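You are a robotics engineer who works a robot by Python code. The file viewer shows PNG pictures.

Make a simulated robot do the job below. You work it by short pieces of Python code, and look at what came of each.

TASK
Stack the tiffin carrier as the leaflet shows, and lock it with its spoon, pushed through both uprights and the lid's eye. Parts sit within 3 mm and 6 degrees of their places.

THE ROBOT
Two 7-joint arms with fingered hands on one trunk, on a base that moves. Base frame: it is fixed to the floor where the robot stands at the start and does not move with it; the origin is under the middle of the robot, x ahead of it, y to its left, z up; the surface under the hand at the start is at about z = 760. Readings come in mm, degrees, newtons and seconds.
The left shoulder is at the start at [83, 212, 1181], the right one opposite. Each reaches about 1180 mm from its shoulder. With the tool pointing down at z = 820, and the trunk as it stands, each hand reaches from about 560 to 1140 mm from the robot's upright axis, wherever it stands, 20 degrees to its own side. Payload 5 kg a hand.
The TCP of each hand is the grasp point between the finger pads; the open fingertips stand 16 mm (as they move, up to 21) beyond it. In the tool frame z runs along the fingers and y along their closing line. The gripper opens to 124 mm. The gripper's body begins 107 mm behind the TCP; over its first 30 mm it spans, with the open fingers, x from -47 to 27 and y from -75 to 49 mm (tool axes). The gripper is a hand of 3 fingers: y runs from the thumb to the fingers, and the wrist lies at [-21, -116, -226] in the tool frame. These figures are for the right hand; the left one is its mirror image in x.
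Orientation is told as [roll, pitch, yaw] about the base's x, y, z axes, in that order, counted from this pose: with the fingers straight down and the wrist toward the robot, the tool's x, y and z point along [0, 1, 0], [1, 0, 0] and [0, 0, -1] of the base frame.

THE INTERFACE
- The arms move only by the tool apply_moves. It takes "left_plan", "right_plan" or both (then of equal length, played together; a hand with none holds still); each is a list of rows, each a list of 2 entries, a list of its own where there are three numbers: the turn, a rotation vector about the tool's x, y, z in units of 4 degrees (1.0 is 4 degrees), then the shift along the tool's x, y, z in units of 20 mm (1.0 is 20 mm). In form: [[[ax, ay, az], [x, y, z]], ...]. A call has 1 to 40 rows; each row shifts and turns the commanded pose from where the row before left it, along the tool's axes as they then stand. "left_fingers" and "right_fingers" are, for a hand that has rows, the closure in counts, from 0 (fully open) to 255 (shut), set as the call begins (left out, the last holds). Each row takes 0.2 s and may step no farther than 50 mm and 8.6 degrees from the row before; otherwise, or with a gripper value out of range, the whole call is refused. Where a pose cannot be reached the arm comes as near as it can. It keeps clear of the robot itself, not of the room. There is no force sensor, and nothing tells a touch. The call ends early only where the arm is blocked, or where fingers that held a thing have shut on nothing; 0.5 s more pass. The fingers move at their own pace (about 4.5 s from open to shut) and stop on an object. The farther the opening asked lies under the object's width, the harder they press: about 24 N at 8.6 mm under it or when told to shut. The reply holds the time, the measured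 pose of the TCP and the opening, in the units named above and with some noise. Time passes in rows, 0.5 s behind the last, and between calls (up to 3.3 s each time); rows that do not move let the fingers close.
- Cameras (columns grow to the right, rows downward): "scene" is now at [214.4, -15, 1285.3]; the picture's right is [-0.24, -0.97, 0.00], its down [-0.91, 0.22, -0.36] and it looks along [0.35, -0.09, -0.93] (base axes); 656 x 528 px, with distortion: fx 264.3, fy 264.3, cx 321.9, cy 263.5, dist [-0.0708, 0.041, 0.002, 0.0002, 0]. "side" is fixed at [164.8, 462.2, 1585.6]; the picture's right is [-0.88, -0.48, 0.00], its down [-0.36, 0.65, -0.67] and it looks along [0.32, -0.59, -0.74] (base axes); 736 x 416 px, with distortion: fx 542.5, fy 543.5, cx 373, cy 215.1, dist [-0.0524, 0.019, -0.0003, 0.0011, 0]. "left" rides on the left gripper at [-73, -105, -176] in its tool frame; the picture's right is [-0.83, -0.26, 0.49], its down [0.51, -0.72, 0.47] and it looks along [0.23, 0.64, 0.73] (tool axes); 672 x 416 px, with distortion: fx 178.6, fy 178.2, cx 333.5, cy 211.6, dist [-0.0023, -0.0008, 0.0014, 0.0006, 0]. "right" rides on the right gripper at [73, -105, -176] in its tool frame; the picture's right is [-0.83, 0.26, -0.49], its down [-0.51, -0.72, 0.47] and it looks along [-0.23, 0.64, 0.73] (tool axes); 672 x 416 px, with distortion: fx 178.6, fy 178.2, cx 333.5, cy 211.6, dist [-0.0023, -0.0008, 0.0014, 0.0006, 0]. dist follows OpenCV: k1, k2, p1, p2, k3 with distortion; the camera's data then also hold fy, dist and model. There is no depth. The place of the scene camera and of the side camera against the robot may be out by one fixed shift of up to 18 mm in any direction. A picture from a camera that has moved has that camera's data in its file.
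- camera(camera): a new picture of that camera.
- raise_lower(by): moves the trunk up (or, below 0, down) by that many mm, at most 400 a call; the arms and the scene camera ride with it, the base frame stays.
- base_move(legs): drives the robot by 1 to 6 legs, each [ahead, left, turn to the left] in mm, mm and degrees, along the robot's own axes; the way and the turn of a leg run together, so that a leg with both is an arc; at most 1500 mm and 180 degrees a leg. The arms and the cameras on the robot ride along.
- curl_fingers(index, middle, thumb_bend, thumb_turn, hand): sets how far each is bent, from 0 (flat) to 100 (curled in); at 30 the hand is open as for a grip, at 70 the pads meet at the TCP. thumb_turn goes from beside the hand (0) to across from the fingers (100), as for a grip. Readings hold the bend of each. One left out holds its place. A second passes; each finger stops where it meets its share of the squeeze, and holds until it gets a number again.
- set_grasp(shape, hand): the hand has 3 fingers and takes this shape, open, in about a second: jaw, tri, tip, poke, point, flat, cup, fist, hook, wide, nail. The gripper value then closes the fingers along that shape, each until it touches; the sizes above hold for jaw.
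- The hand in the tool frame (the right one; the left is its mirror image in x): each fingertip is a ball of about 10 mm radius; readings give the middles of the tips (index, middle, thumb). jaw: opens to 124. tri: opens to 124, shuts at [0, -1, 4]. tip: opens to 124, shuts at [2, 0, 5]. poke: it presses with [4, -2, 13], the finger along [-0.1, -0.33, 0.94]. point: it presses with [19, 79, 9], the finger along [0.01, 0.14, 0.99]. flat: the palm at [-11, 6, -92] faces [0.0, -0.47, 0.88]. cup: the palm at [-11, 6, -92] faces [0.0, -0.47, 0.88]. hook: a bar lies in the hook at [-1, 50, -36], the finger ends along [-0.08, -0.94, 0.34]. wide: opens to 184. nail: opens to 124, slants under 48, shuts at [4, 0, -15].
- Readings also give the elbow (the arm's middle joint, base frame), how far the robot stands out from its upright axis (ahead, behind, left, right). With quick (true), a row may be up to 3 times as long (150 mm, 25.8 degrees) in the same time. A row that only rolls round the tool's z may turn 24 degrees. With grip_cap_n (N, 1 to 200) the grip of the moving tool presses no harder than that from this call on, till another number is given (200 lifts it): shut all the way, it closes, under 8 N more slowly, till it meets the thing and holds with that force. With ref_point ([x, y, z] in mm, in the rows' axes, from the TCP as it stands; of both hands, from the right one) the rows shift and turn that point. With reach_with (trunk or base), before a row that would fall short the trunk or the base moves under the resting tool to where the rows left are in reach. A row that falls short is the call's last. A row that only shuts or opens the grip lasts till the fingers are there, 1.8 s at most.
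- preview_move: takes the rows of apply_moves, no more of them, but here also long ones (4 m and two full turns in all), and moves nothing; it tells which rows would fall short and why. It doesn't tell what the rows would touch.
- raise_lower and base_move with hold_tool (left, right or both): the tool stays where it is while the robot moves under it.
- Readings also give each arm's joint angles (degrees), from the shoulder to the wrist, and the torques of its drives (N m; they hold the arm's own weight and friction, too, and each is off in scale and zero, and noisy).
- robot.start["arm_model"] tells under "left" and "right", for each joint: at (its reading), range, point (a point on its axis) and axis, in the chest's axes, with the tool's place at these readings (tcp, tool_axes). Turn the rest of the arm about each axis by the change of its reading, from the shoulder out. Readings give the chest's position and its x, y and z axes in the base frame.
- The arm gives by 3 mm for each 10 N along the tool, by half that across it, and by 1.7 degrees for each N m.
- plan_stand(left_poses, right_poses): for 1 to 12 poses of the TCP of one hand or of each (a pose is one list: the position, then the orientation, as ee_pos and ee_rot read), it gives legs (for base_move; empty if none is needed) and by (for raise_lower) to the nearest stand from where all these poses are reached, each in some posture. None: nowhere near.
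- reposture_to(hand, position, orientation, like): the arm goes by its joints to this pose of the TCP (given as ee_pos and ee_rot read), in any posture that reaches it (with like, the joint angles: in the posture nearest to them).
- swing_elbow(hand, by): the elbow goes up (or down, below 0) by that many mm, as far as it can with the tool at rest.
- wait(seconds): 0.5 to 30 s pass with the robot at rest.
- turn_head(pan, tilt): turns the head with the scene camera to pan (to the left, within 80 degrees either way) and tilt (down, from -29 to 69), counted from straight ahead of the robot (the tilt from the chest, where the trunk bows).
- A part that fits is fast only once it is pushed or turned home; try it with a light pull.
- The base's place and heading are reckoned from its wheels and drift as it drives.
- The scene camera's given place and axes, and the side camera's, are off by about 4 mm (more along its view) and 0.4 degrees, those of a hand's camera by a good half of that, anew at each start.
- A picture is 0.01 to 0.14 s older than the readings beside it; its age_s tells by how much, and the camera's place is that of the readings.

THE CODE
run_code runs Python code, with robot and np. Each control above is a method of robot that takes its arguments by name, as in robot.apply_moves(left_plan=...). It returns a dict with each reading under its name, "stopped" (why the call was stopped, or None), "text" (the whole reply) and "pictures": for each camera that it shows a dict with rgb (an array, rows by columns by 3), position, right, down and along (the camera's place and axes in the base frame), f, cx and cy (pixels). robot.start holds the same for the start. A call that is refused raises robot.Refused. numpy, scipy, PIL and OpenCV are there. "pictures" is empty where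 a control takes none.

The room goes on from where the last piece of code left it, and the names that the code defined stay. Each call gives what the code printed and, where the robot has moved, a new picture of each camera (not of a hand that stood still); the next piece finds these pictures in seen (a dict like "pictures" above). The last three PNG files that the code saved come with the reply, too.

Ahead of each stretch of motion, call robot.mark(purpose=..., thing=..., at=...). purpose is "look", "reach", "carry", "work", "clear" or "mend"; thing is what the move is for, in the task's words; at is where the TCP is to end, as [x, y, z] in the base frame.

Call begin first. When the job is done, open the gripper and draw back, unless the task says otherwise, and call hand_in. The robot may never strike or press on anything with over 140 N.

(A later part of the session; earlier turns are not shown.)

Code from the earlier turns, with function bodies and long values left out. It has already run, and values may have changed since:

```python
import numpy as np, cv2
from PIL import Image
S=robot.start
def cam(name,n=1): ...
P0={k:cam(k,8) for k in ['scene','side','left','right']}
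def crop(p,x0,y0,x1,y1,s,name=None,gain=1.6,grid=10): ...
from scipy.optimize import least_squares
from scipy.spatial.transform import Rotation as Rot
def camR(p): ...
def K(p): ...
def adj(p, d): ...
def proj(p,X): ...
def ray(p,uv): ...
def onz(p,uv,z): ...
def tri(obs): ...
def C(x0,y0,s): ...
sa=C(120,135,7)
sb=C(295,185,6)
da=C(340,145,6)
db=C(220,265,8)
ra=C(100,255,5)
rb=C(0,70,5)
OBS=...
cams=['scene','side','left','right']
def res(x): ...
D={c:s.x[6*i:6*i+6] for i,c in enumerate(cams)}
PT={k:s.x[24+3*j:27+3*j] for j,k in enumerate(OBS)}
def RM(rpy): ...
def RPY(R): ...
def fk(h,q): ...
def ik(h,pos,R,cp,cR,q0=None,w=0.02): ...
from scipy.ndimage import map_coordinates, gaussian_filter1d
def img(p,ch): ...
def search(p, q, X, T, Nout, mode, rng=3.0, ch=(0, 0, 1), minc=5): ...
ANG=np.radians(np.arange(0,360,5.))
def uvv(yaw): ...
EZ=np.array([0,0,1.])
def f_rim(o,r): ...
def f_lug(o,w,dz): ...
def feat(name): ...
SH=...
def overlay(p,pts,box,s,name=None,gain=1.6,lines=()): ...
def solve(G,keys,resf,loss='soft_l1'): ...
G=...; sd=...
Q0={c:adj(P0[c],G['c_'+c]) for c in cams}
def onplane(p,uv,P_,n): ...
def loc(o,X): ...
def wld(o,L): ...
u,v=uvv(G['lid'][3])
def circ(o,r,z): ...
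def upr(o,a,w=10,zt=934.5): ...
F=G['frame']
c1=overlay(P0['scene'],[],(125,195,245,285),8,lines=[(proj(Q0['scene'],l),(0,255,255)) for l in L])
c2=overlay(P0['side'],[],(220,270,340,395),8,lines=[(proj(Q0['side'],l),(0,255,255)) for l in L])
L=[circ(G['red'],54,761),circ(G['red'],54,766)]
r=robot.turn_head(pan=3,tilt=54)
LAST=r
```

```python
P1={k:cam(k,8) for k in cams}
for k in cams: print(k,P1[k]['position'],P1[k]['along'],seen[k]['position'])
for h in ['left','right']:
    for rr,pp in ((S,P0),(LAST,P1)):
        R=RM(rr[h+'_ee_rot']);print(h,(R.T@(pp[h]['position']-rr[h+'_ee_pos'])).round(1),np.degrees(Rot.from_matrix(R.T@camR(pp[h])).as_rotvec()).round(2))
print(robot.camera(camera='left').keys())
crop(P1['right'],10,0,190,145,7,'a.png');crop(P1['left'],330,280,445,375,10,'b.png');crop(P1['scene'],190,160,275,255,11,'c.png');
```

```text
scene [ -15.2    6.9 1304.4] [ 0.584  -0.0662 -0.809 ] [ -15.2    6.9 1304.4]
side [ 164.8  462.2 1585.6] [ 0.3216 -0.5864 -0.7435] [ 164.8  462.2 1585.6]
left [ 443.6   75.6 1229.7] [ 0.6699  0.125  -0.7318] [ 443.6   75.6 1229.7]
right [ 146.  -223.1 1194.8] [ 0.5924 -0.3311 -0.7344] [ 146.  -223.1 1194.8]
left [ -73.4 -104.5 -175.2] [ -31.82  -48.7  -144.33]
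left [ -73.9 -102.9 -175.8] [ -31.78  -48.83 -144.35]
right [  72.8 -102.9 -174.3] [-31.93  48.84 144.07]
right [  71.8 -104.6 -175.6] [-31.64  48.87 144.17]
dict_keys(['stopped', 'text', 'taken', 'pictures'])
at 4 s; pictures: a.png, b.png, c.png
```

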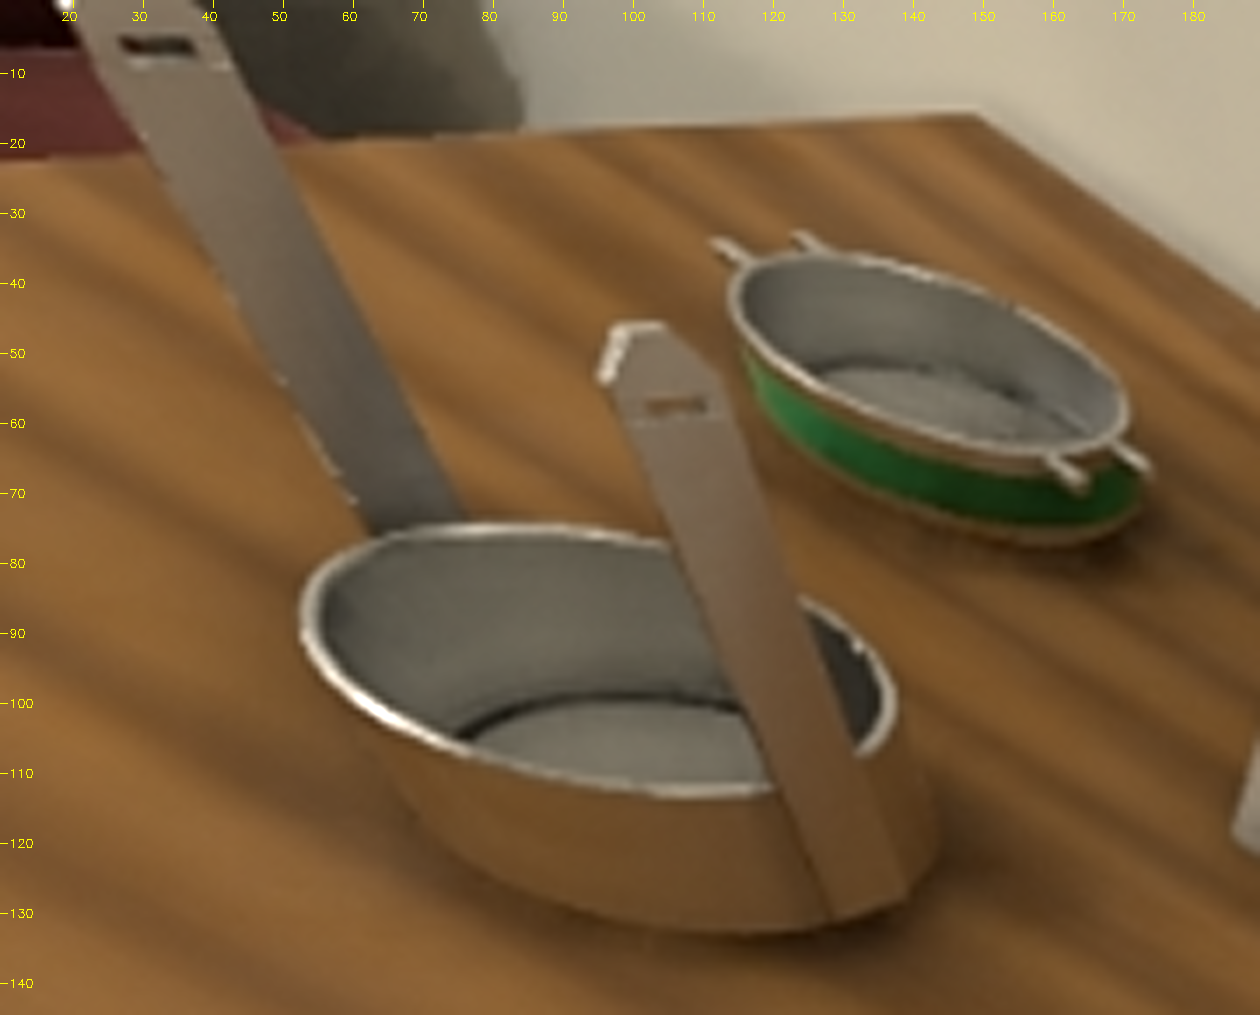

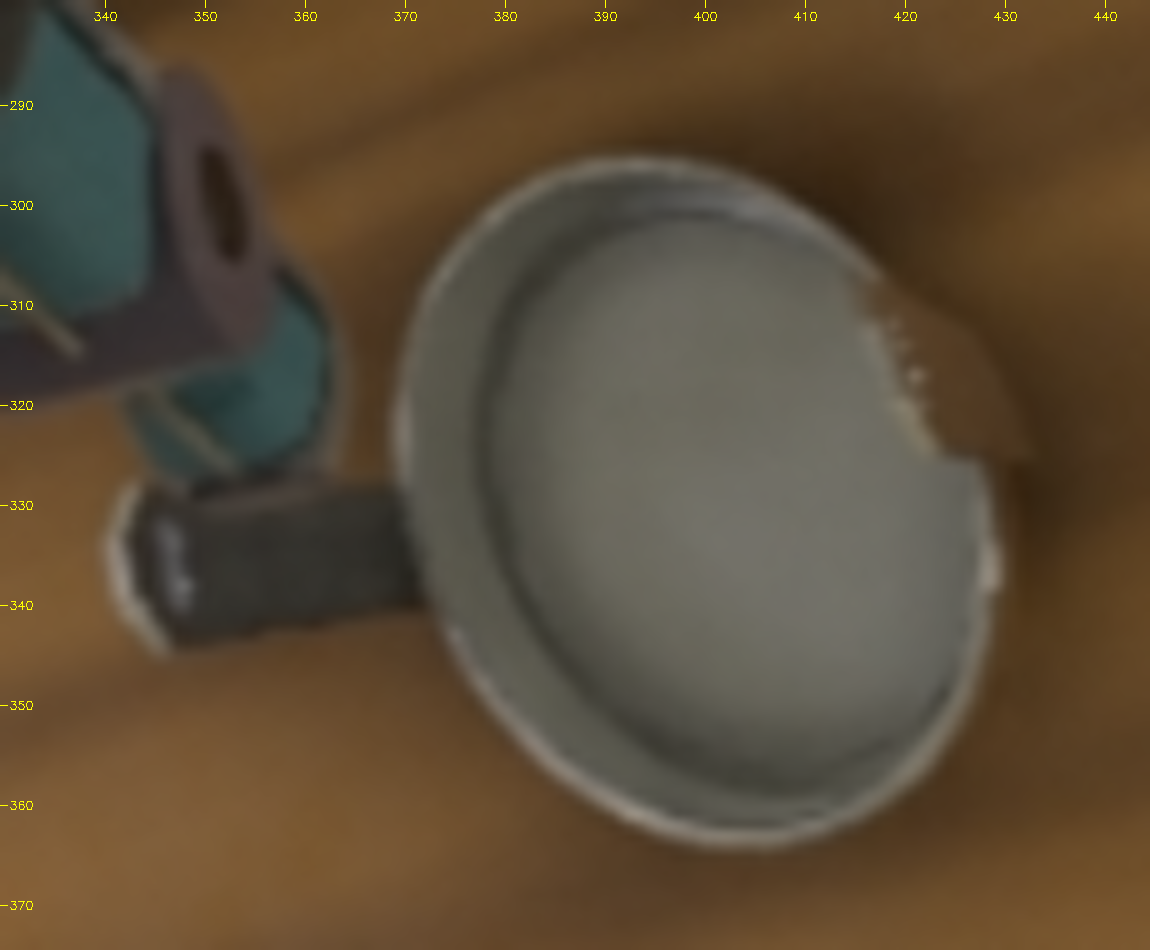

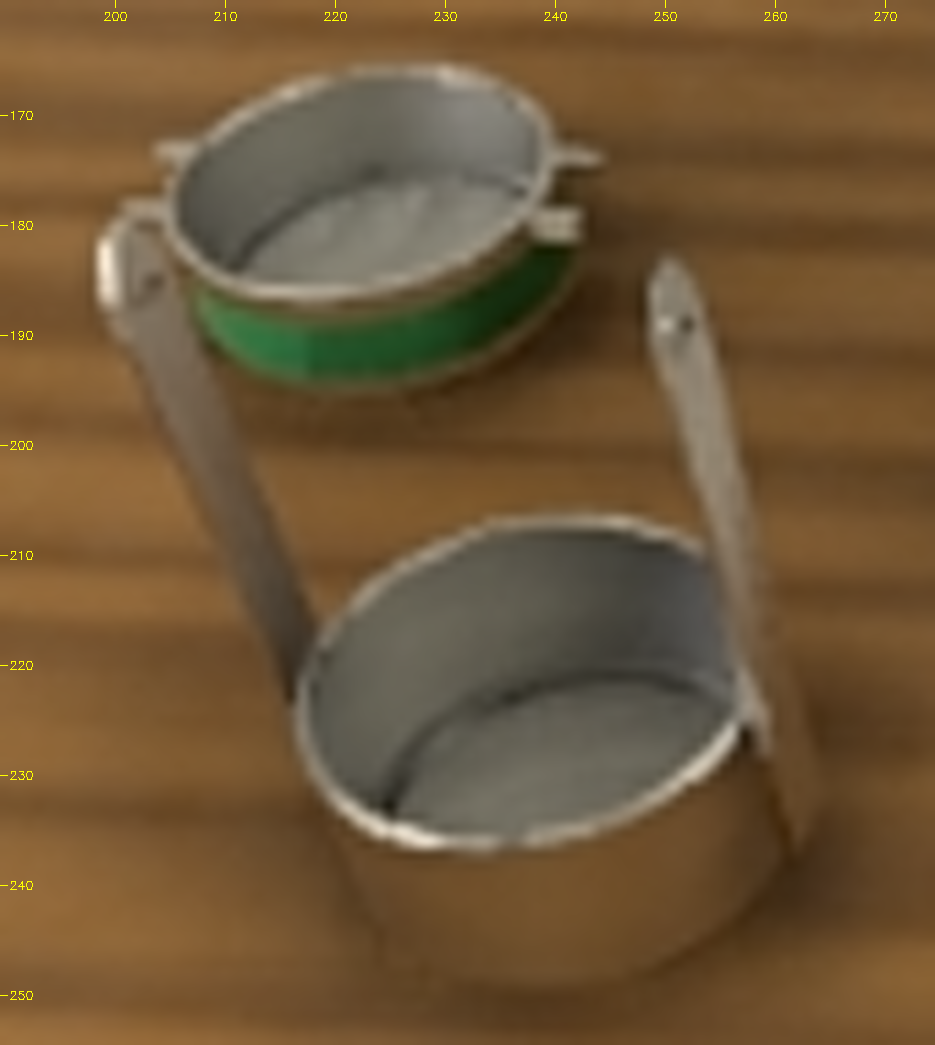

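```python
def searchc(p,q,X,T,Nout,rng=2.0,minc=3):
    I=p['f32'];uv=proj(q,X);t=proj(q,X+T*0.5)-uv;t/=np.linalg.norm(t,axis=1)[:,None]
    n=np.c_[-t[:,1],t[:,0]];o=proj(q,X+Nout*0.5)-uv;n*=np.sign((n*o).sum(1))[:,None]
    ss=np.arange(-rng-2,rng+2.01,0.1);out=[];ok=[]
    depth=(X-q['position'])@q['along']
    for a,b,c,dp in zip(uv,n,t,depth):
        if dp<20 or not(4<a[0]<I.shape[1]-5 and 4<a[1]<I.shape[0]-5): out.append(a);ok.append(False);continue
        g=0
        for ch in range(3):
            pr=np.mean([map_coordinates(I[:,:,ch],[a[1]+ss*b[1]+k*c[1],a[0]+ss*b[0]+k*c[0]],order=1,mode='nearest') for k in(-1,0,1)],0)
            g=g+(gaussian_filter1d(pr,5,order=1,mode='nearest')*10)**2
        g=np.sqrt(g)[20:-20];i=np.argmax(g);out.append(a+b*ss[20+i]);ok.append(0<i<len(g)-1 and g[i]>minc)
    return np.array(out),n,np.array(ok)
G['up']=np.array([58.8,1.3,10.5]) # mid distance, half thickness, half width
G['upz']=np.array([120.5,103.])  # top, slot over frame rim
G['e0']=np.zeros(3)
def shotcam(sh,g):
    q=adj(sh['p'],g['c_'+sh['c']]+(g[sh['k']] if 'k' in sh else 0))
    if sh.get('e'):
        e=g[sh['e']];Rz=Rot.from_euler('z',e[2],degrees=True).as_matrix();c0=np.array([450,0,0.])
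        q['position']=Rz@(q['position']-c0)+c0+[e[0],e[1],0]
        for a in('right','down','along'): q[a]=Rz@q[a]
    return q
def f_up(g,oname,side,campos,z0=8,z1=100):
    o=g[oname];u,v=uvv(o[3]);a,t,w=g['up'];zs=np.arange(z0,z1,6.)
    o_=G[oname];u_,v_=uvv(o_[3]);d=campos-(o_[:3]+side*58.8*u_);cu,cv=d@u_,d@v_
    X=[];N=[]
    for b in(-1,1):
        s_=-np.sign(cu) if cv*b>10.5 else np.sign(cu)
        for z in zs: X.append(o[:3]+(side*a+s_*t)*u+b*w*v+z*EZ);N.append(b*v)
    return np.array(X),np.tile(EZ,(len(X),1)),np.array(N)
def feat(name,sh=None):
    o,k,*ar=name.split('.')
    if k=='rim': return lambda g:f_rim(np.r_[g[o][:3],G[o][3]],g['rl' if o.startswith('lid') else 'r'][0])
    if k=='lug': return lambda g:f_lug(g[o],g['lw'][0],g['ldzl' if o.startswith('lid') else 'ldz'][0])
    if k in('uL','uR'): return lambda g:f_up(g,o,1 if k=='uL' else -1,sh['p']['position'],*[int(a) for a in ar])
def point(name,g):
    if '.' not in name: return g[name]
    o,k=name.split('.');o=g[o];u,v=uvv(o[3]);side=1 if k[-1]=='L' else -1
    return o[:3]+side*g['up'][0]*u+EZ*(g['upz'][0] if k[:-1]=='top' else g['upz'][1])
SH=[dict(c='scene',p=P0['scene'],e='e0',k='s0',f=['frame.rim','red.rim','green.rim','lid.rim','red.lug','green.lug','lid.lug','frame.uL','frame.uR'],pt={'frame.topL':sa(94,522),'frame.topR':sa(607,517)}),
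dict(c='side',p=P0['side'],f=['frame.rim','red.rim','lid.rim','red.lug','lid.lug','frame.uR'],pt={'frame.topL':db(120,514),'frame.topR':db(636,104)}),
dict(c='right',p=P0['right'],e='e0',k='s1',f=['frame.rim','red.rim','green.rim','lid.rim','red.lug','green.lug','lid.lug'],pt={}),
dict(c='left',p=P0['left'],e='e0',k='s2',f=['green.rim','green.lug'],pt={})]
for sh in SH:
    for k in['lfL','lfT','lfR']:
        if sh['c'] in OBS[k]: sh['pt'][k]=OBS[k][sh['c']]
r1=C(10,0,7);l1=C(330,280,10)
SH+=[dict(c='scene',p=P1['scene'],k='s3',f=['frame.rim','red.rim','green.rim','lid.rim','red.lug','lid.lug','frame.uL','frame.uR'],pt={}),
dict(c='side',p=P1['side'],f=['green.rim','green.lug'],pt={}),
dict(c='right',p=P1['right'],k='s4',f=['frame.rim','red.rim','green.rim','lid.rim','red.lug','green.lug','lid.lug','frame.uL','frame.uR'],pt={'frame.slotL':r1(158,45),'frame.slotR':r1(679,406),'frame.topR':r1(641,327)}),
dict(c='left',p=P1['left'],k='s5',f=['frame.rim','lid.rim','lid.lug','frame.uL'],pt={'frame.topL':l1(118,566)})]
for sh in SH:
    if 'k' in sh: G[sh['k']]=np.zeros(6)
for k in ['uL','uR','stip']: G.pop(k,None)
def match(sh,rng):
    q=shotcam(sh,G);M=[]
    for fn in sh['f']:
        X,T,N=feat(fn,sh)(G)
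        if '.u' in fn: uv,n,ok=searchc(sh['p'],q,X,T,N,rng,5)
        else: uv,n,ok=search(sh['p'],q,X,T,N,'edge' if 'rim' in fn else 'ridge',rng)
        if 'mask' in sh:
            ij=np.clip(uv.round().astype(int),0,np.array(sh['mask'].shape[::-1])-1);ok&=~sh['mask'][ij[:,1],ij[:,0]]
        M.append((fn,uv,n,ok))
    sh['M']=M
def shres(sh,g):
    q=shotcam(sh,g);r=[]
    for fn,uv,n,ok in sh['M']:
        e=((proj(q,feat(fn,sh)(g)[0])-uv)*n).sum(1)+(g['b_'+sh['c']][0] if ('rim' in fn and 'lid' not in fn) else 0)
        r.append(e[ok]/0.4)
    for k,uv in sh['pt'].items(): r.append((proj(q,point(k,g))[0]-uv)/0.5)
    if 'k' in sh: r+=[g[sh['k']][:3]/0.6,g[sh['k']][3:]/0.1]
    return np.concatenate(r)
def prior(g):
    r=[g['e0']/[8,8,1]]
    for i,c in enumerate(cams):
        s=(9,0.3) if i<2 else (1.8,0.2)
        r+=[g['c_'+c][:3]/s[0],g['c_'+c][3:]/s[1],g['b_'+c]/0.2]
    return np.concatenate(r)
import time
def BA(rngs,rem=None,keys=None):
    global G,SD
    for rg in rngs:
        for sh in (SH if rem is None else rem): match(sh,rg)
        t=time.time()
        G,SD,s=solve(G,keys or list(G),lambda g:np.concatenate([shres(sh,g) for sh in SH]+[prior(g)]));print('cost',round(s.cost,1),len(s.fun),round(time.time()-t))
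    for k in SD: print(k,G[k].round(2),SD[k].round(2))
np.set_printoptions(suppress=True,linewidth=160)
def show(sh,box,sc,nm):
    q=shotcam(sh,G)
    return overlay(sh['p'],[(proj(q,feat(fn,sh)(G)[0]),(0,255,255)) for fn in sh['f']]+[(proj(q,point(k,G)),(255,0,255)) for k in sh['pt']],box,sc,nm)
show(SH[4],(180,150,470,290),4,'a.png');show(SH[6],(0,0,340,290),4,'b.png');show(SH[7],(320,220,640,380),4,'c.png');
```

```text
at 4 s; pictures: a.png, b.png, c.png
```

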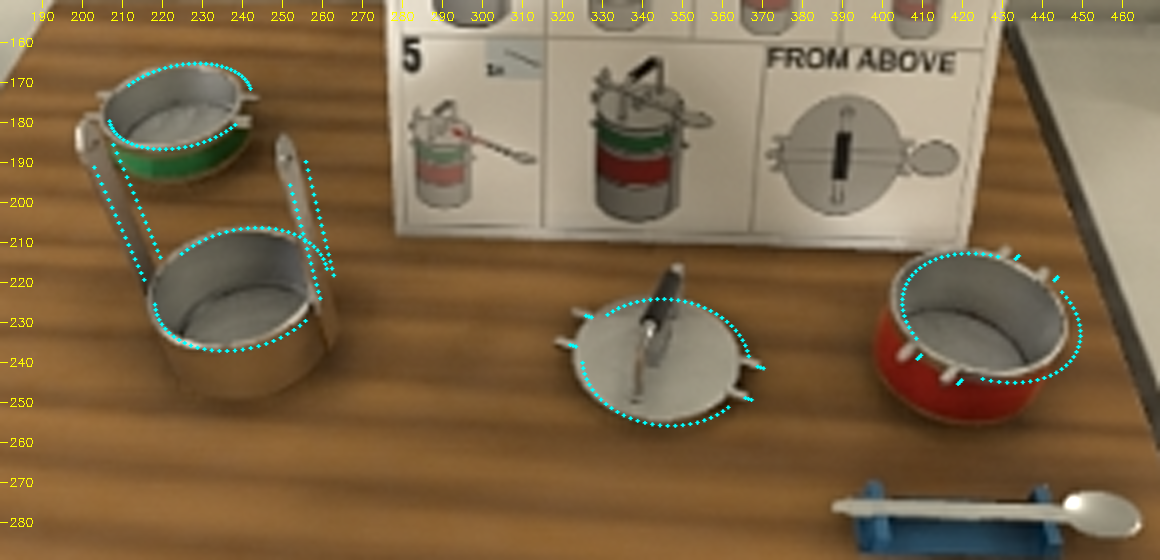

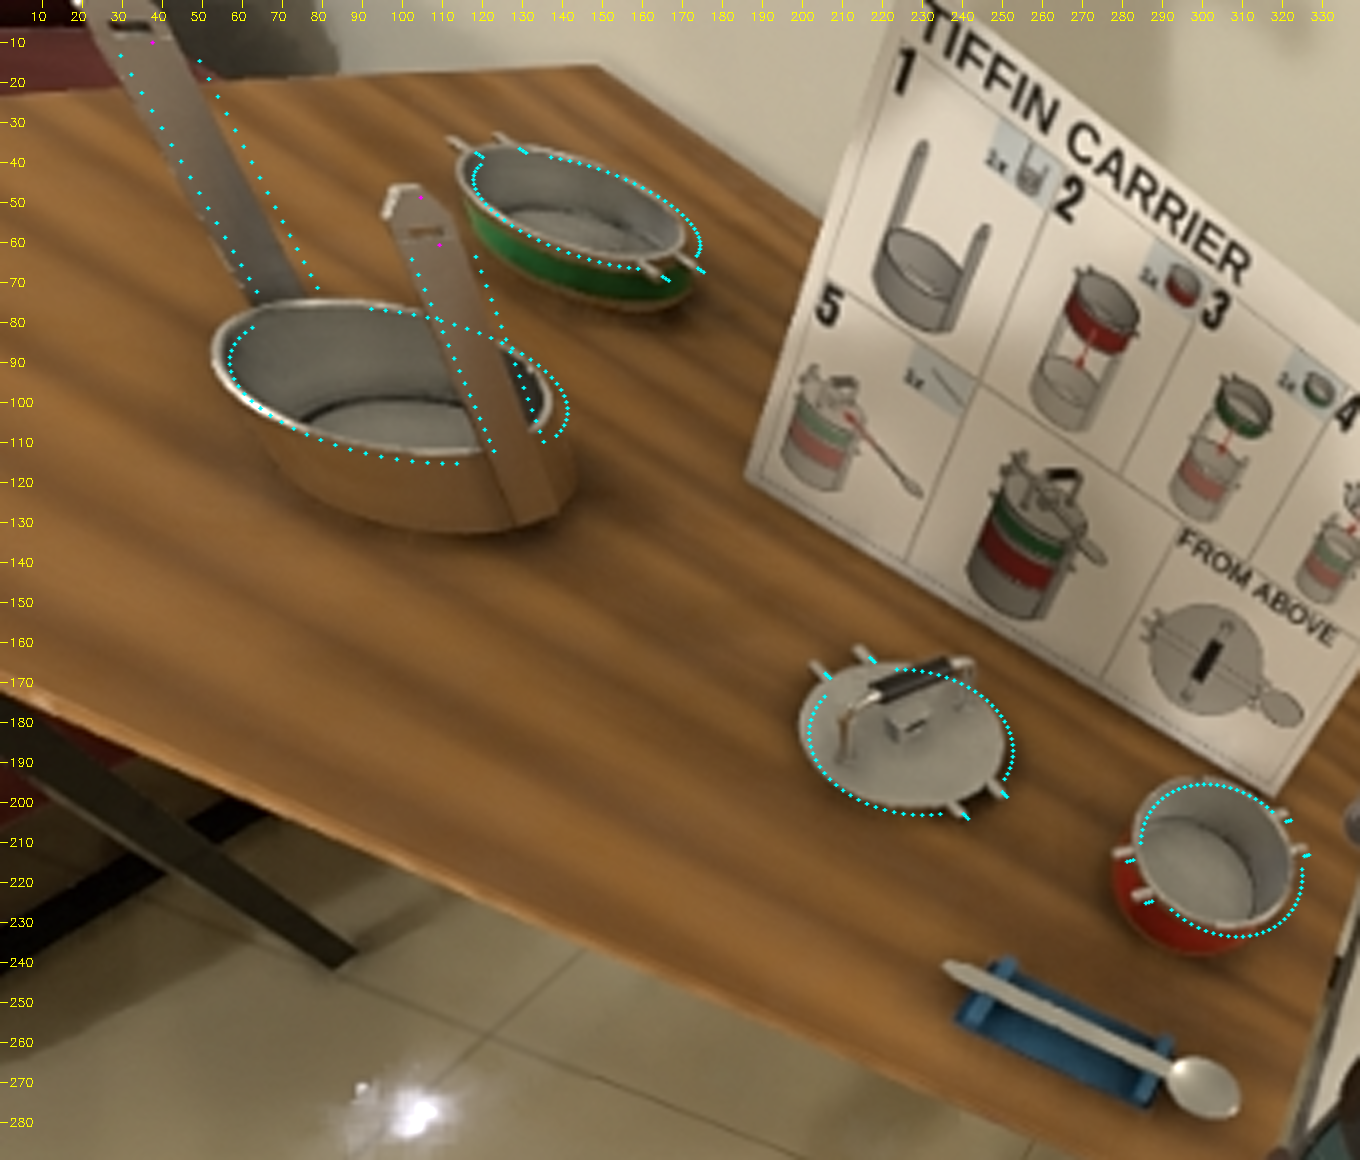

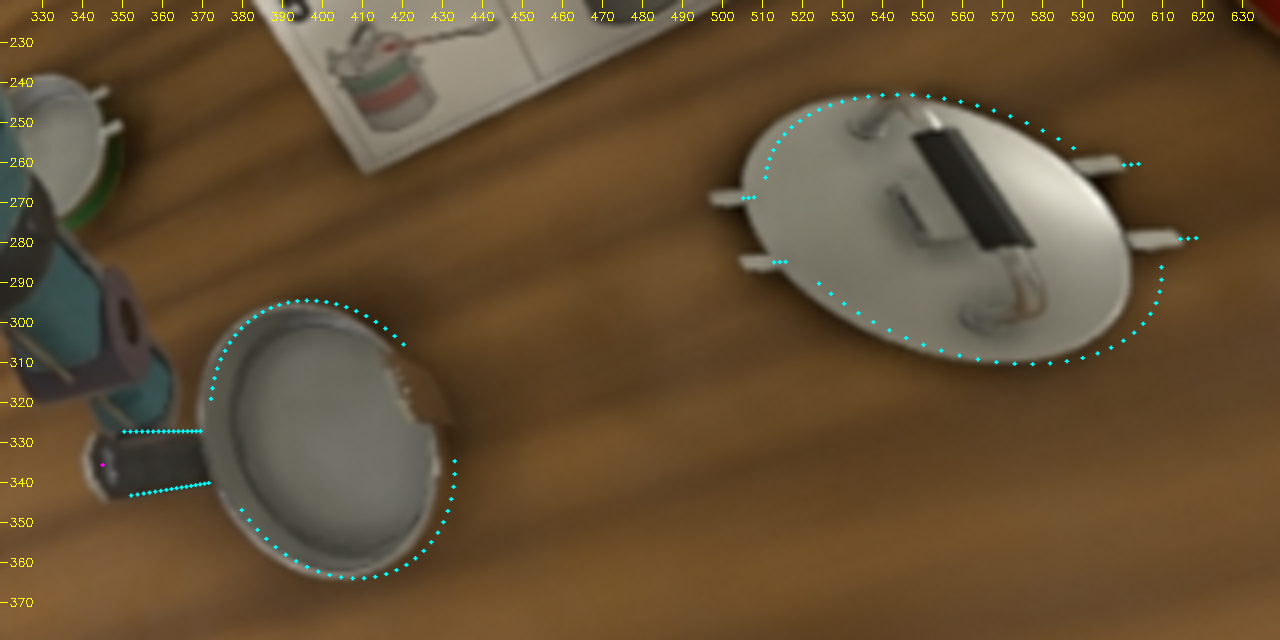

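```python
dd=np.array([0,7.,0])
for k in['frame','red','green','lid','lfL','lfT','lfR']: G[k][:3]+=dd
G['e0']=np.array([0,7.,0]);G['c_side'][:3]+=camR(P0['side']).T@dd
SH[4]['pt'].update({'lfL':C(180,150,4)(396,236),'lfR':C(180,150,4)(968,250)})
SH[6]['pt'].update({'lfL':C(0,0,4)(744,477),'lfR':C(0,0,4)(1277,797)})
SH[7]['pt'].update({'lfL':C(320,220,4)(365,174)})
BA([3,1.8,1.3])
show(SH[4],(180,150,470,290),4,'a.png');show(SH[6],(0,0,340,290),4,'b.png');show(SH[7],(320,220,640,380),4,'c.png');
```

```text
cost 483.5 1692 7
cost 336.0 1697 2
cost 286.2 1686 4
frame [489.13 159.98 814.76  75.82] [1.94 1.85 2.62 0.16]
red [ 412.48 -310.07  817.7   -49.52] [1.79 2.08 2.62 0.17]
green [716.35 230.98 798.22  80.26] [2.89 2.26 2.74 0.18]
lid [ 438.23 -110.85  768.38   61.92] [1.76 1.58 2.81 0.17]
r [54.89] [0.31]
rl [55.38] [0.29]
lw [14.28] [0.1]
ldz [-1.63] [0.21]
ldzl [2.93] [0.29]
c_scene [5.31 7.23 4.14 0.05 0.15 0.01] [1.67 2.01 1.66 0.1  0.11 0.13]
b_scene [0.37] [0.05]
c_side [ 6.69 -3.31 -0.72 -0.04  0.19 -0.29] [2.18 2.32 3.32 0.1  0.11 0.11]
b_side [0.39] [0.07]
c_left [ 0.08 -0.75  0.55  0.19 -0.08  0.  ] [1.51 1.44 1.51 0.14 0.14 0.13]
b_left [0.37] [0.1]
c_right [-0.62 -1.65 -0.88  0.02  0.02 -0.07] [1.52 1.66 1.37 0.1  0.11 0.11]
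b_right [0.35] [0.06]
lfL [582.73  60.4  764.57] [2.33 1.76 2.96]
lfT [ 732.19   37.39 1024.98] [2.81 1.81 1.8 ]
lfR [ 520.09 -358.05  762.99] [2.69 2.9  3.71]
up [58.77  0.52 10.92] [0.33 0.15 0.13]
upz [120.44 103.55] [0.86 0.73]
e0 [3.02 3.95 0.49] [1.48 0.89 0.09]
s0 [ 0.11 -0.16  0.38  0.02 -0.05  0.01] [0.57 0.57 0.58 0.08 0.08 0.08]
s1 [ 0.12  0.05 -0.44 -0.02 -0.12  0.04] [0.53 0.53 0.59 0.08 0.1  0.08]
s2 [-0.18  0.11  0.1   0.02 -0.04  0.06] [0.57 0.55 0.55 0.09 0.09 0.1 ]
s3 [-0.09  0.19 -0.36 -0.01  0.07 -0.01] [0.57 0.58 0.57 0.08 0.09 0.08]
s4 [-0.19 -0.21  0.32  0.02  0.13 -0.06] [0.55 0.55 0.57 0.08 0.1  0.08]
s5 [ 0.19 -0.19 -0.04  0.02  0.02 -0.06] [0.56 0.56 0.54 0.09 0.09 0.09]
at 4 s; pictures: a.png, b.png, c.png
```

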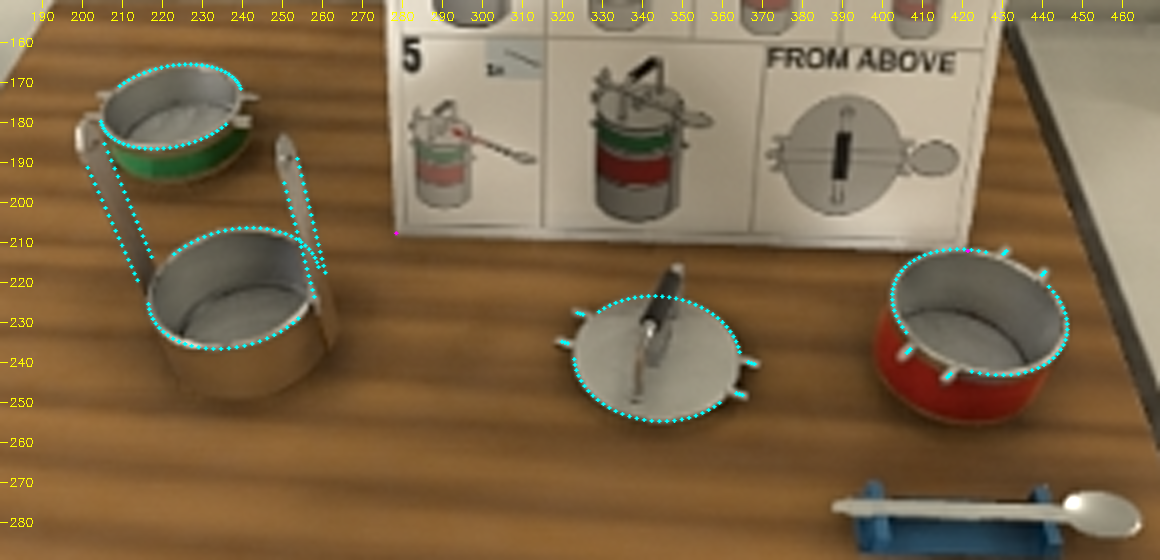

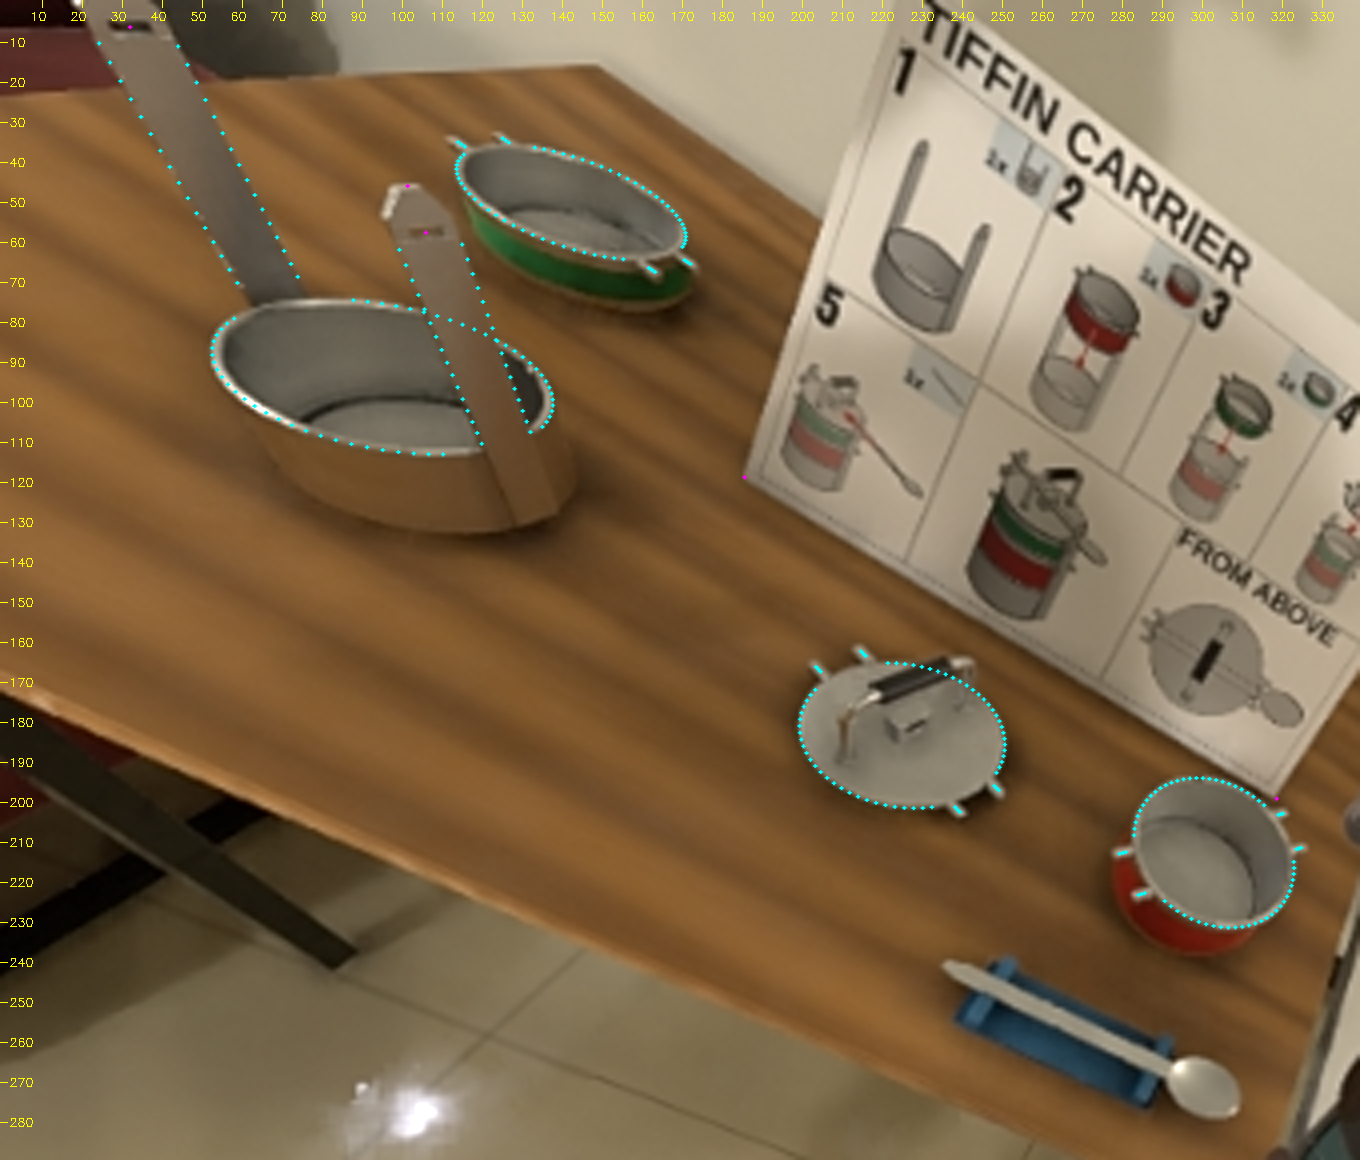

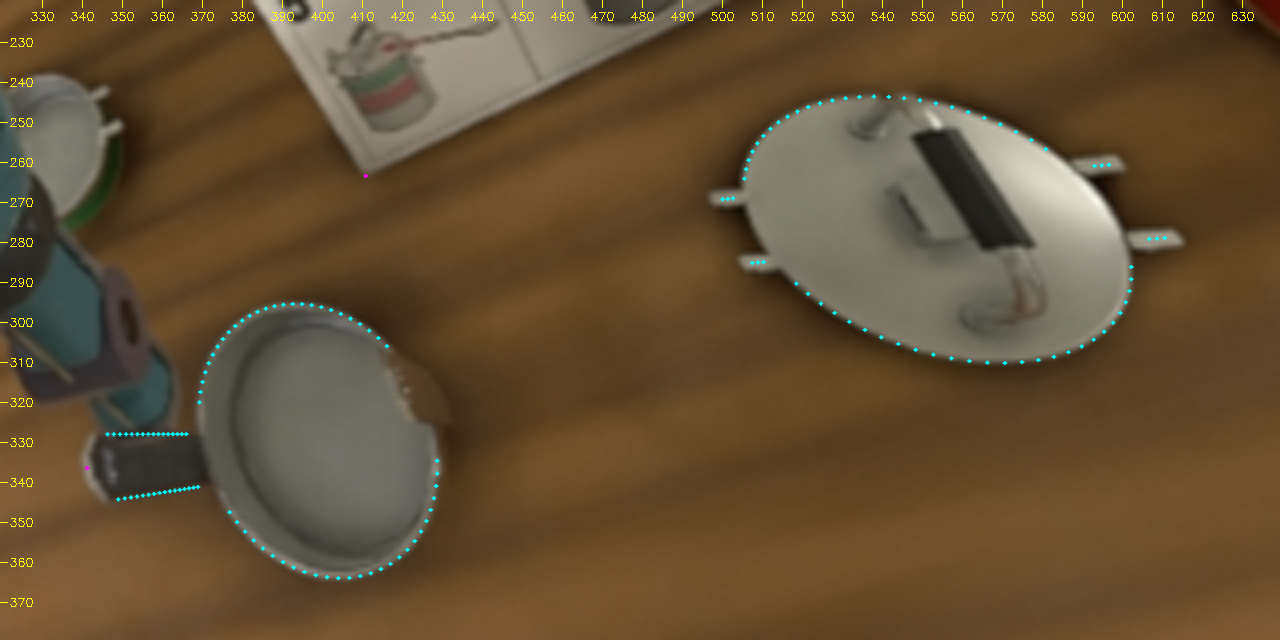

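```python
from scipy.spatial.transform import Slerp
CMD={'right':[np.array([236.6,-310.9,1019.0]),RM([0,0.15,-9.4])],'left':[np.array([557.7,132.1,1054.3]),RM([0.1,-0.05,-9.5])]}
def path(h,wps,step=30,astep=5,n=None,blend=40,start=None):
    p0,Rs=start or CMD[h]
    Ps=np.array([p0]+[np.array(w[:3],float) for w in wps]);Rr=Rot.from_matrix([Rs]+[RM(w[3:]) for w in wps])
    d=np.maximum(np.linalg.norm(np.diff(Ps,axis=0),axis=1),np.degrees((Rr[1:]*Rr[:-1].inv()).magnitude())*step/astep)+1e-6
    s=np.r_[0,np.cumsum(d)];N=max(200,int(s[-1]));ss=np.linspace(0,s[-1],N+1)
    E=np.array([RPY(Rs)]+[np.array(w[3:],float) for w in wps])
    Z=np.stack([np.interp(ss,s,c) for c in np.c_[Ps,E].T],1)
    k=int(min(blend,s[-1]/2)/s[-1]*N)
    if k>0 and len(wps)>1:
        Zp=np.r_[2*Z[0]-Z[k:0:-1],Z,2*Z[-1]-Z[-2:-k-2:-1]];w=np.hanning(2*k+1);w/=w.sum()
        Z=np.stack([np.convolve(c,w,'valid') for c in Zp.T],1)
    if n is None: n=max(1,int(np.ceil(s[-1]/step*1.3)))
    t=np.arange(1,n+1)/n;f=0.4*t+0.6*(3*t*t-2*t**3)
    Y=np.stack([np.interp(f*s[-1],ss,c) for c in Z.T],1)
    return [(y[:3],RM(y[3:])) for y in Y]
def rows(h,poses):
    p,R=CMD[h];out=[]
    for p2,R2 in poses:
        out.append([(np.degrees(Rot.from_matrix(R.T@R2).as_rotvec())/4).tolist(),(R.T@(p2-p)/20).tolist()]);p,R=p2,R2
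    return out
ERR={'left':[],'right':[]}
def rep(r,hs=('left','right')):
    print('t',r['clock'],'stopped',r['stopped'],'chest',r['chest position'])
    for h in hs:
        e=np.array(r[h+'_ee_pos'])-CMD[h][0];er=np.degrees(Rot.from_matrix(RM(r[h+'_ee_rot'])@CMD[h][1].T).as_rotvec())
        ERR[h].append(np.r_[e,er])
        print(h,r[h+'_ee_pos'],r[h+'_ee_rot'],'err',e.round(1),er.round(2),'w',r[h+'_gripper_width'],'elbow',r[h+'_elbow'],'\n   q',r[h+'_joint angles'],'tq',r[h+'_joint torques'],'\n   tips',r[h+'_fingertips'],r[h+'_bend'])
def go(left=None,right=None,preview=False,**kw):
    global LAST
    a={}
    for h,ps in(('left',left),('right',right)):
        if ps is not None: a[h+'_plan']=rows(h,ps)
    if preview:
        r=robot.preview_move(**a);print(r['text']);return r
    r=robot.apply_moves(**a,**kw);LAST=r
    for h,ps in(('left',left),('right',right)):
        if ps is not None: CMD[h]=[ps[-1][0].copy(),ps[-1][1].copy()]
    rep(r,[h for h in('left','right') if h+'_plan' in a]);return r
def hold(h,n): return [tuple(CMD[h])]*n
pr=path('right',[[395,-310,930,0,0,36],[412.5,-310,872,0,0,40.5]],n=14)
pl=path('left',[[685,345,1000,0,0,-9.7]],n=14)
go(pl,pr,preview=True);
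```

```text
every row is in reach
left fingertips at the last pose, as now bent (base frame): [[753.0, 324.0, 995.0], [758.0, 349.0, 994.0], [614.0, 357.0, 997.0]]
right fingertips at the last pose, as now bent (base frame): [[462.0, -257.0, 867.0], [479.0, -275.0, 866.0], [359.0, -357.0, 869.0]]
at 4 s; pictures: scene, side
```

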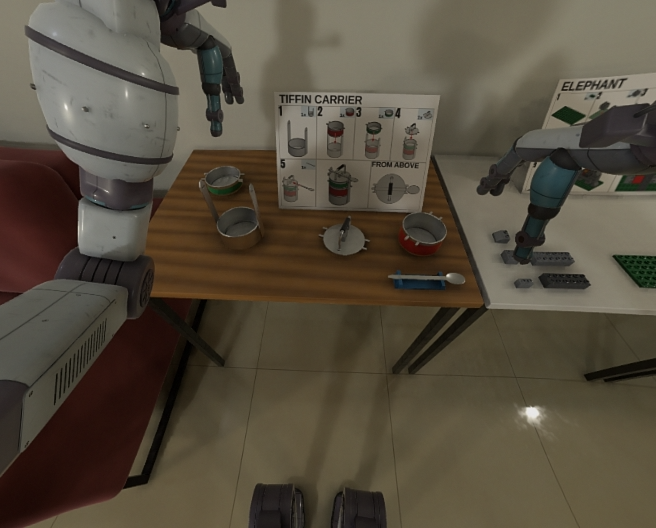

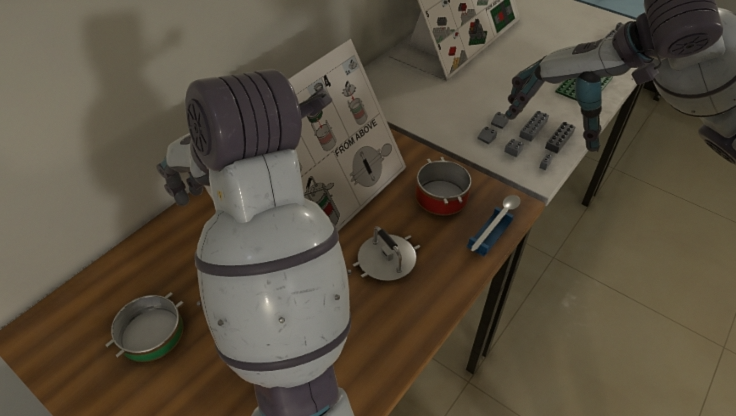

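```python
robot.mark(purpose="reach",thing="red tin",at=[412,-310,800])
r=go(pl,pr)
P2={k:cam(k,6) for k in cams}
```

```text
t 6.7 stopped None chest [-185.2, 30.0, 1190.8]
left [684.6, 345.7, 998.9] [-0.1, 0.1, -9.5] err [-0.4  0.7 -1.1] [-0.08  0.12  0.2 ] w 123.4 elbow [224.5, 475.8, 967.9] 
   q [81.9, 38.8, -12.8, 85.3, 40.4, -92.0, 7.0] tq [45.88, 19.02, 12.44, 13.21, 0.03, 2.07, 0.58] 
   tips [[-9.5, 69.8, 4.2], [15.7, 70.8, 5.1], [0.4, -71.5, 1.5]] [30.0, 30.0, 30.0, 97.0]
right [413.8, -311.0, 871.9] [0.1, 0.0, 40.3] err [ 1.3 -1.  -0.1] [ 0.08  0.06 -0.2 ] w 123.8 elbow [-40.7, -551.9, 926.6] 
   q [66.8, 47.3, -26.3, 109.1, 69.9, -79.1, -13.1] tq [31.59, 18.52, 17.52, 7.82, 0.33, 1.29, -0.02] 
   tips [[8.6, 71.1, 3.6], [-15.6, 71.5, 5.1], [-0.3, -71.5, 1.3]] [30.0, 30.0, 30.0, 97.0]
at 7 s; pictures: scene, right, left, side
```

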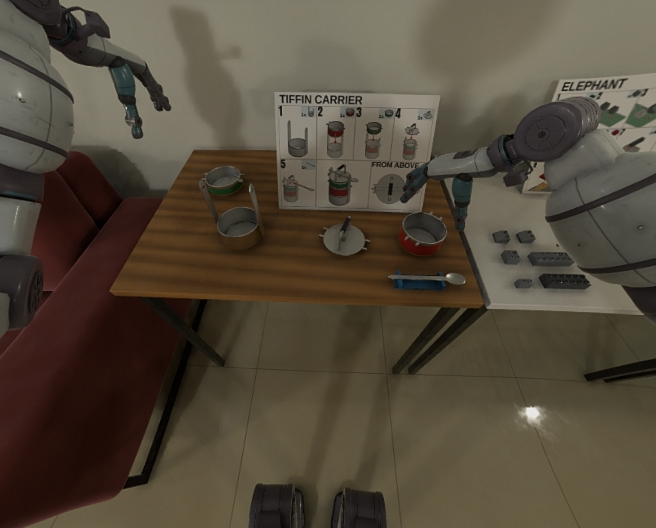

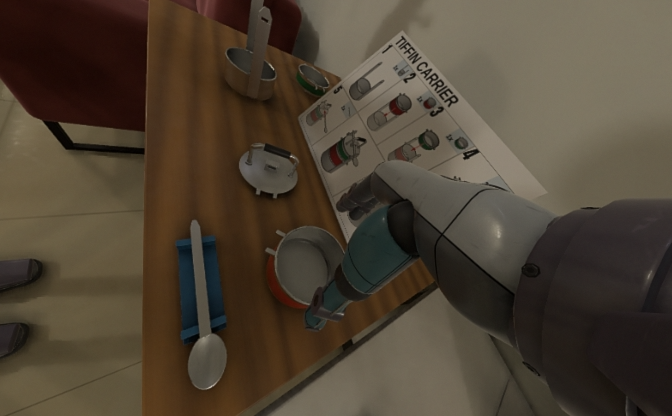

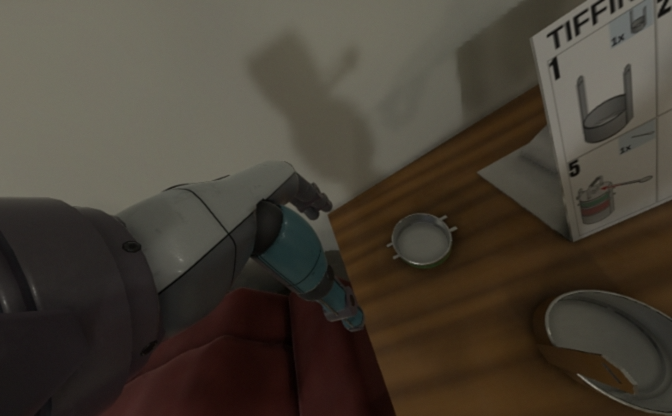

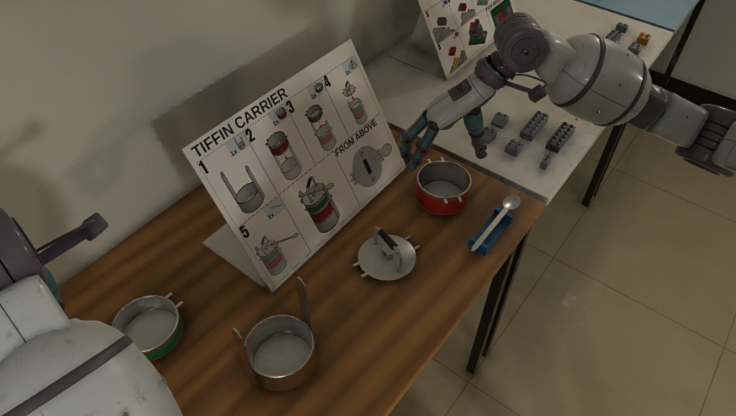

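```python
def polymask(pts,shape=(416,672)):
    m=np.zeros(shape,np.uint8);cv2.fillPoly(m,[np.array(pts,np.int32)],1);return m>0
hp=np.array([[330,200],[375,155],[671,195],[671,415],[520,415],[500,340],[415,265],[348,322],[302,335],[302,305],[330,275],[352,222],[333,215]])
MK={'right':polymask(hp),'left':polymask(np.c_[667-hp[:,0],hp[:,1]])}
def addshot(c,p,f,pt=None,**kw):
    sh=dict(c=c,p=p,f=f,pt=pt or {},**kw)
    if c!='side':
        sh['k']='s%d'%(len(SH)+10);G[sh['k']]=np.zeros(6)
    if c in MK and 'mask' not in sh: sh['mask']=MK[c]
    SH.append(sh);return sh
a=addshot('right',P2['right'],['frame.rim','red.rim','green.rim','lid.rim','red.lug','lid.lug','frame.uR'])
b=addshot('left',P2['left'],['frame.rim','green.rim','green.lug'])
BA([3,1.5],[a,b])
show(a,(160,130,350,400),4,'a.png');show(a,(215,0,335,110),9,'b.png');show(b,(370,200,672,416),4,'c.png');
```

```text
cost 363.6 2021 7
cost 337.8 2028 3
frame [489.07 161.08 813.89  75.88] [1.12 1.2  1.77 0.14]
red [ 412.99 -310.64  816.26  -49.41] [1.01 1.13 1.74 0.16]
green [716.54 232.47 797.75  80.38] [1.57 1.51 1.87 0.16]
lid [ 438.38 -110.56  767.32   61.95] [0.96 0.95 1.82 0.15]
r [54.8] [0.18]
rl [55.51] [0.17]
lw [14.36] [0.08]
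ldz [-1.58] [0.19]
ldzl [2.95] [0.28]
c_scene [ 6.02  8.5   3.27  0.09  0.09 -0.02] [1.34 1.58 1.52 0.1  0.1  0.12]
b_scene [0.46] [0.05]
c_side [ 7.54 -2.08 -2.45 -0.01  0.12 -0.3 ] [1.7  2.04 2.3  0.1  0.09 0.1 ]
b_side [0.5] [0.06]
c_left [ 0.15 -1.54  0.43  0.06 -0.16 -0.05] [1.3  1.27 1.28 0.11 0.12 0.12]
b_left [0.55] [0.08]
c_right [ 0.05 -0.73 -0.81  0.06 -0.02 -0.09] [1.04 1.19 1.18 0.09 0.09 0.1 ]
b_right [0.5] [0.05]
lfL [582.95  61.27 763.8 ] [1.28 1.2  2.03]
lfT [ 733.02   38.22 1024.83] [1.6  1.28 1.54]
lfR [ 520.88 -358.44  761.72] [1.99 2.15 3.01]
up [58.98  0.41 11.07] [0.21 0.14 0.1 ]
upz [120.68 103.84] [0.68 0.57]
e0 [3.57 4.59 0.53] [0.98 0.81 0.08]
s0 [ 0.21 -0.24  0.59  0.02 -0.03  0.02] [0.57 0.58 0.62 0.08 0.08 0.08]
s1 [ 0.22 -0.06 -0.59 -0.02 -0.15  0.06] [0.53 0.53 0.6  0.07 0.1  0.08]
s2 [-0.35  0.19 -0.07  0.02 -0.06  0.12] [0.59 0.56 0.53 0.09 0.09 0.11]
s3 [-0.18  0.28 -0.57 -0.01  0.04 -0.02] [0.57 0.59 0.62 0.08 0.08 0.08]
s4 [-0.32 -0.05  0.16  0.06  0.11 -0.05] [0.54 0.5  0.51 0.07 0.08 0.07]
s5 [-0.07  0.1  -0.24  0.03 -0.    0.01] [0.51 0.53 0.52 0.08 0.08 0.08]
s18 [ 0.1   0.03  0.26 -0.02  0.01 -0.03] [0.53 0.55 0.54 0.07 0.08 0.07]
s19 [ 0.46 -0.5   0.39 -0.05  0.02 -0.21] [0.6  0.64 0.55 0.09 0.09 0.11]
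at 7 s; pictures: a.png, b.png, c.png
```

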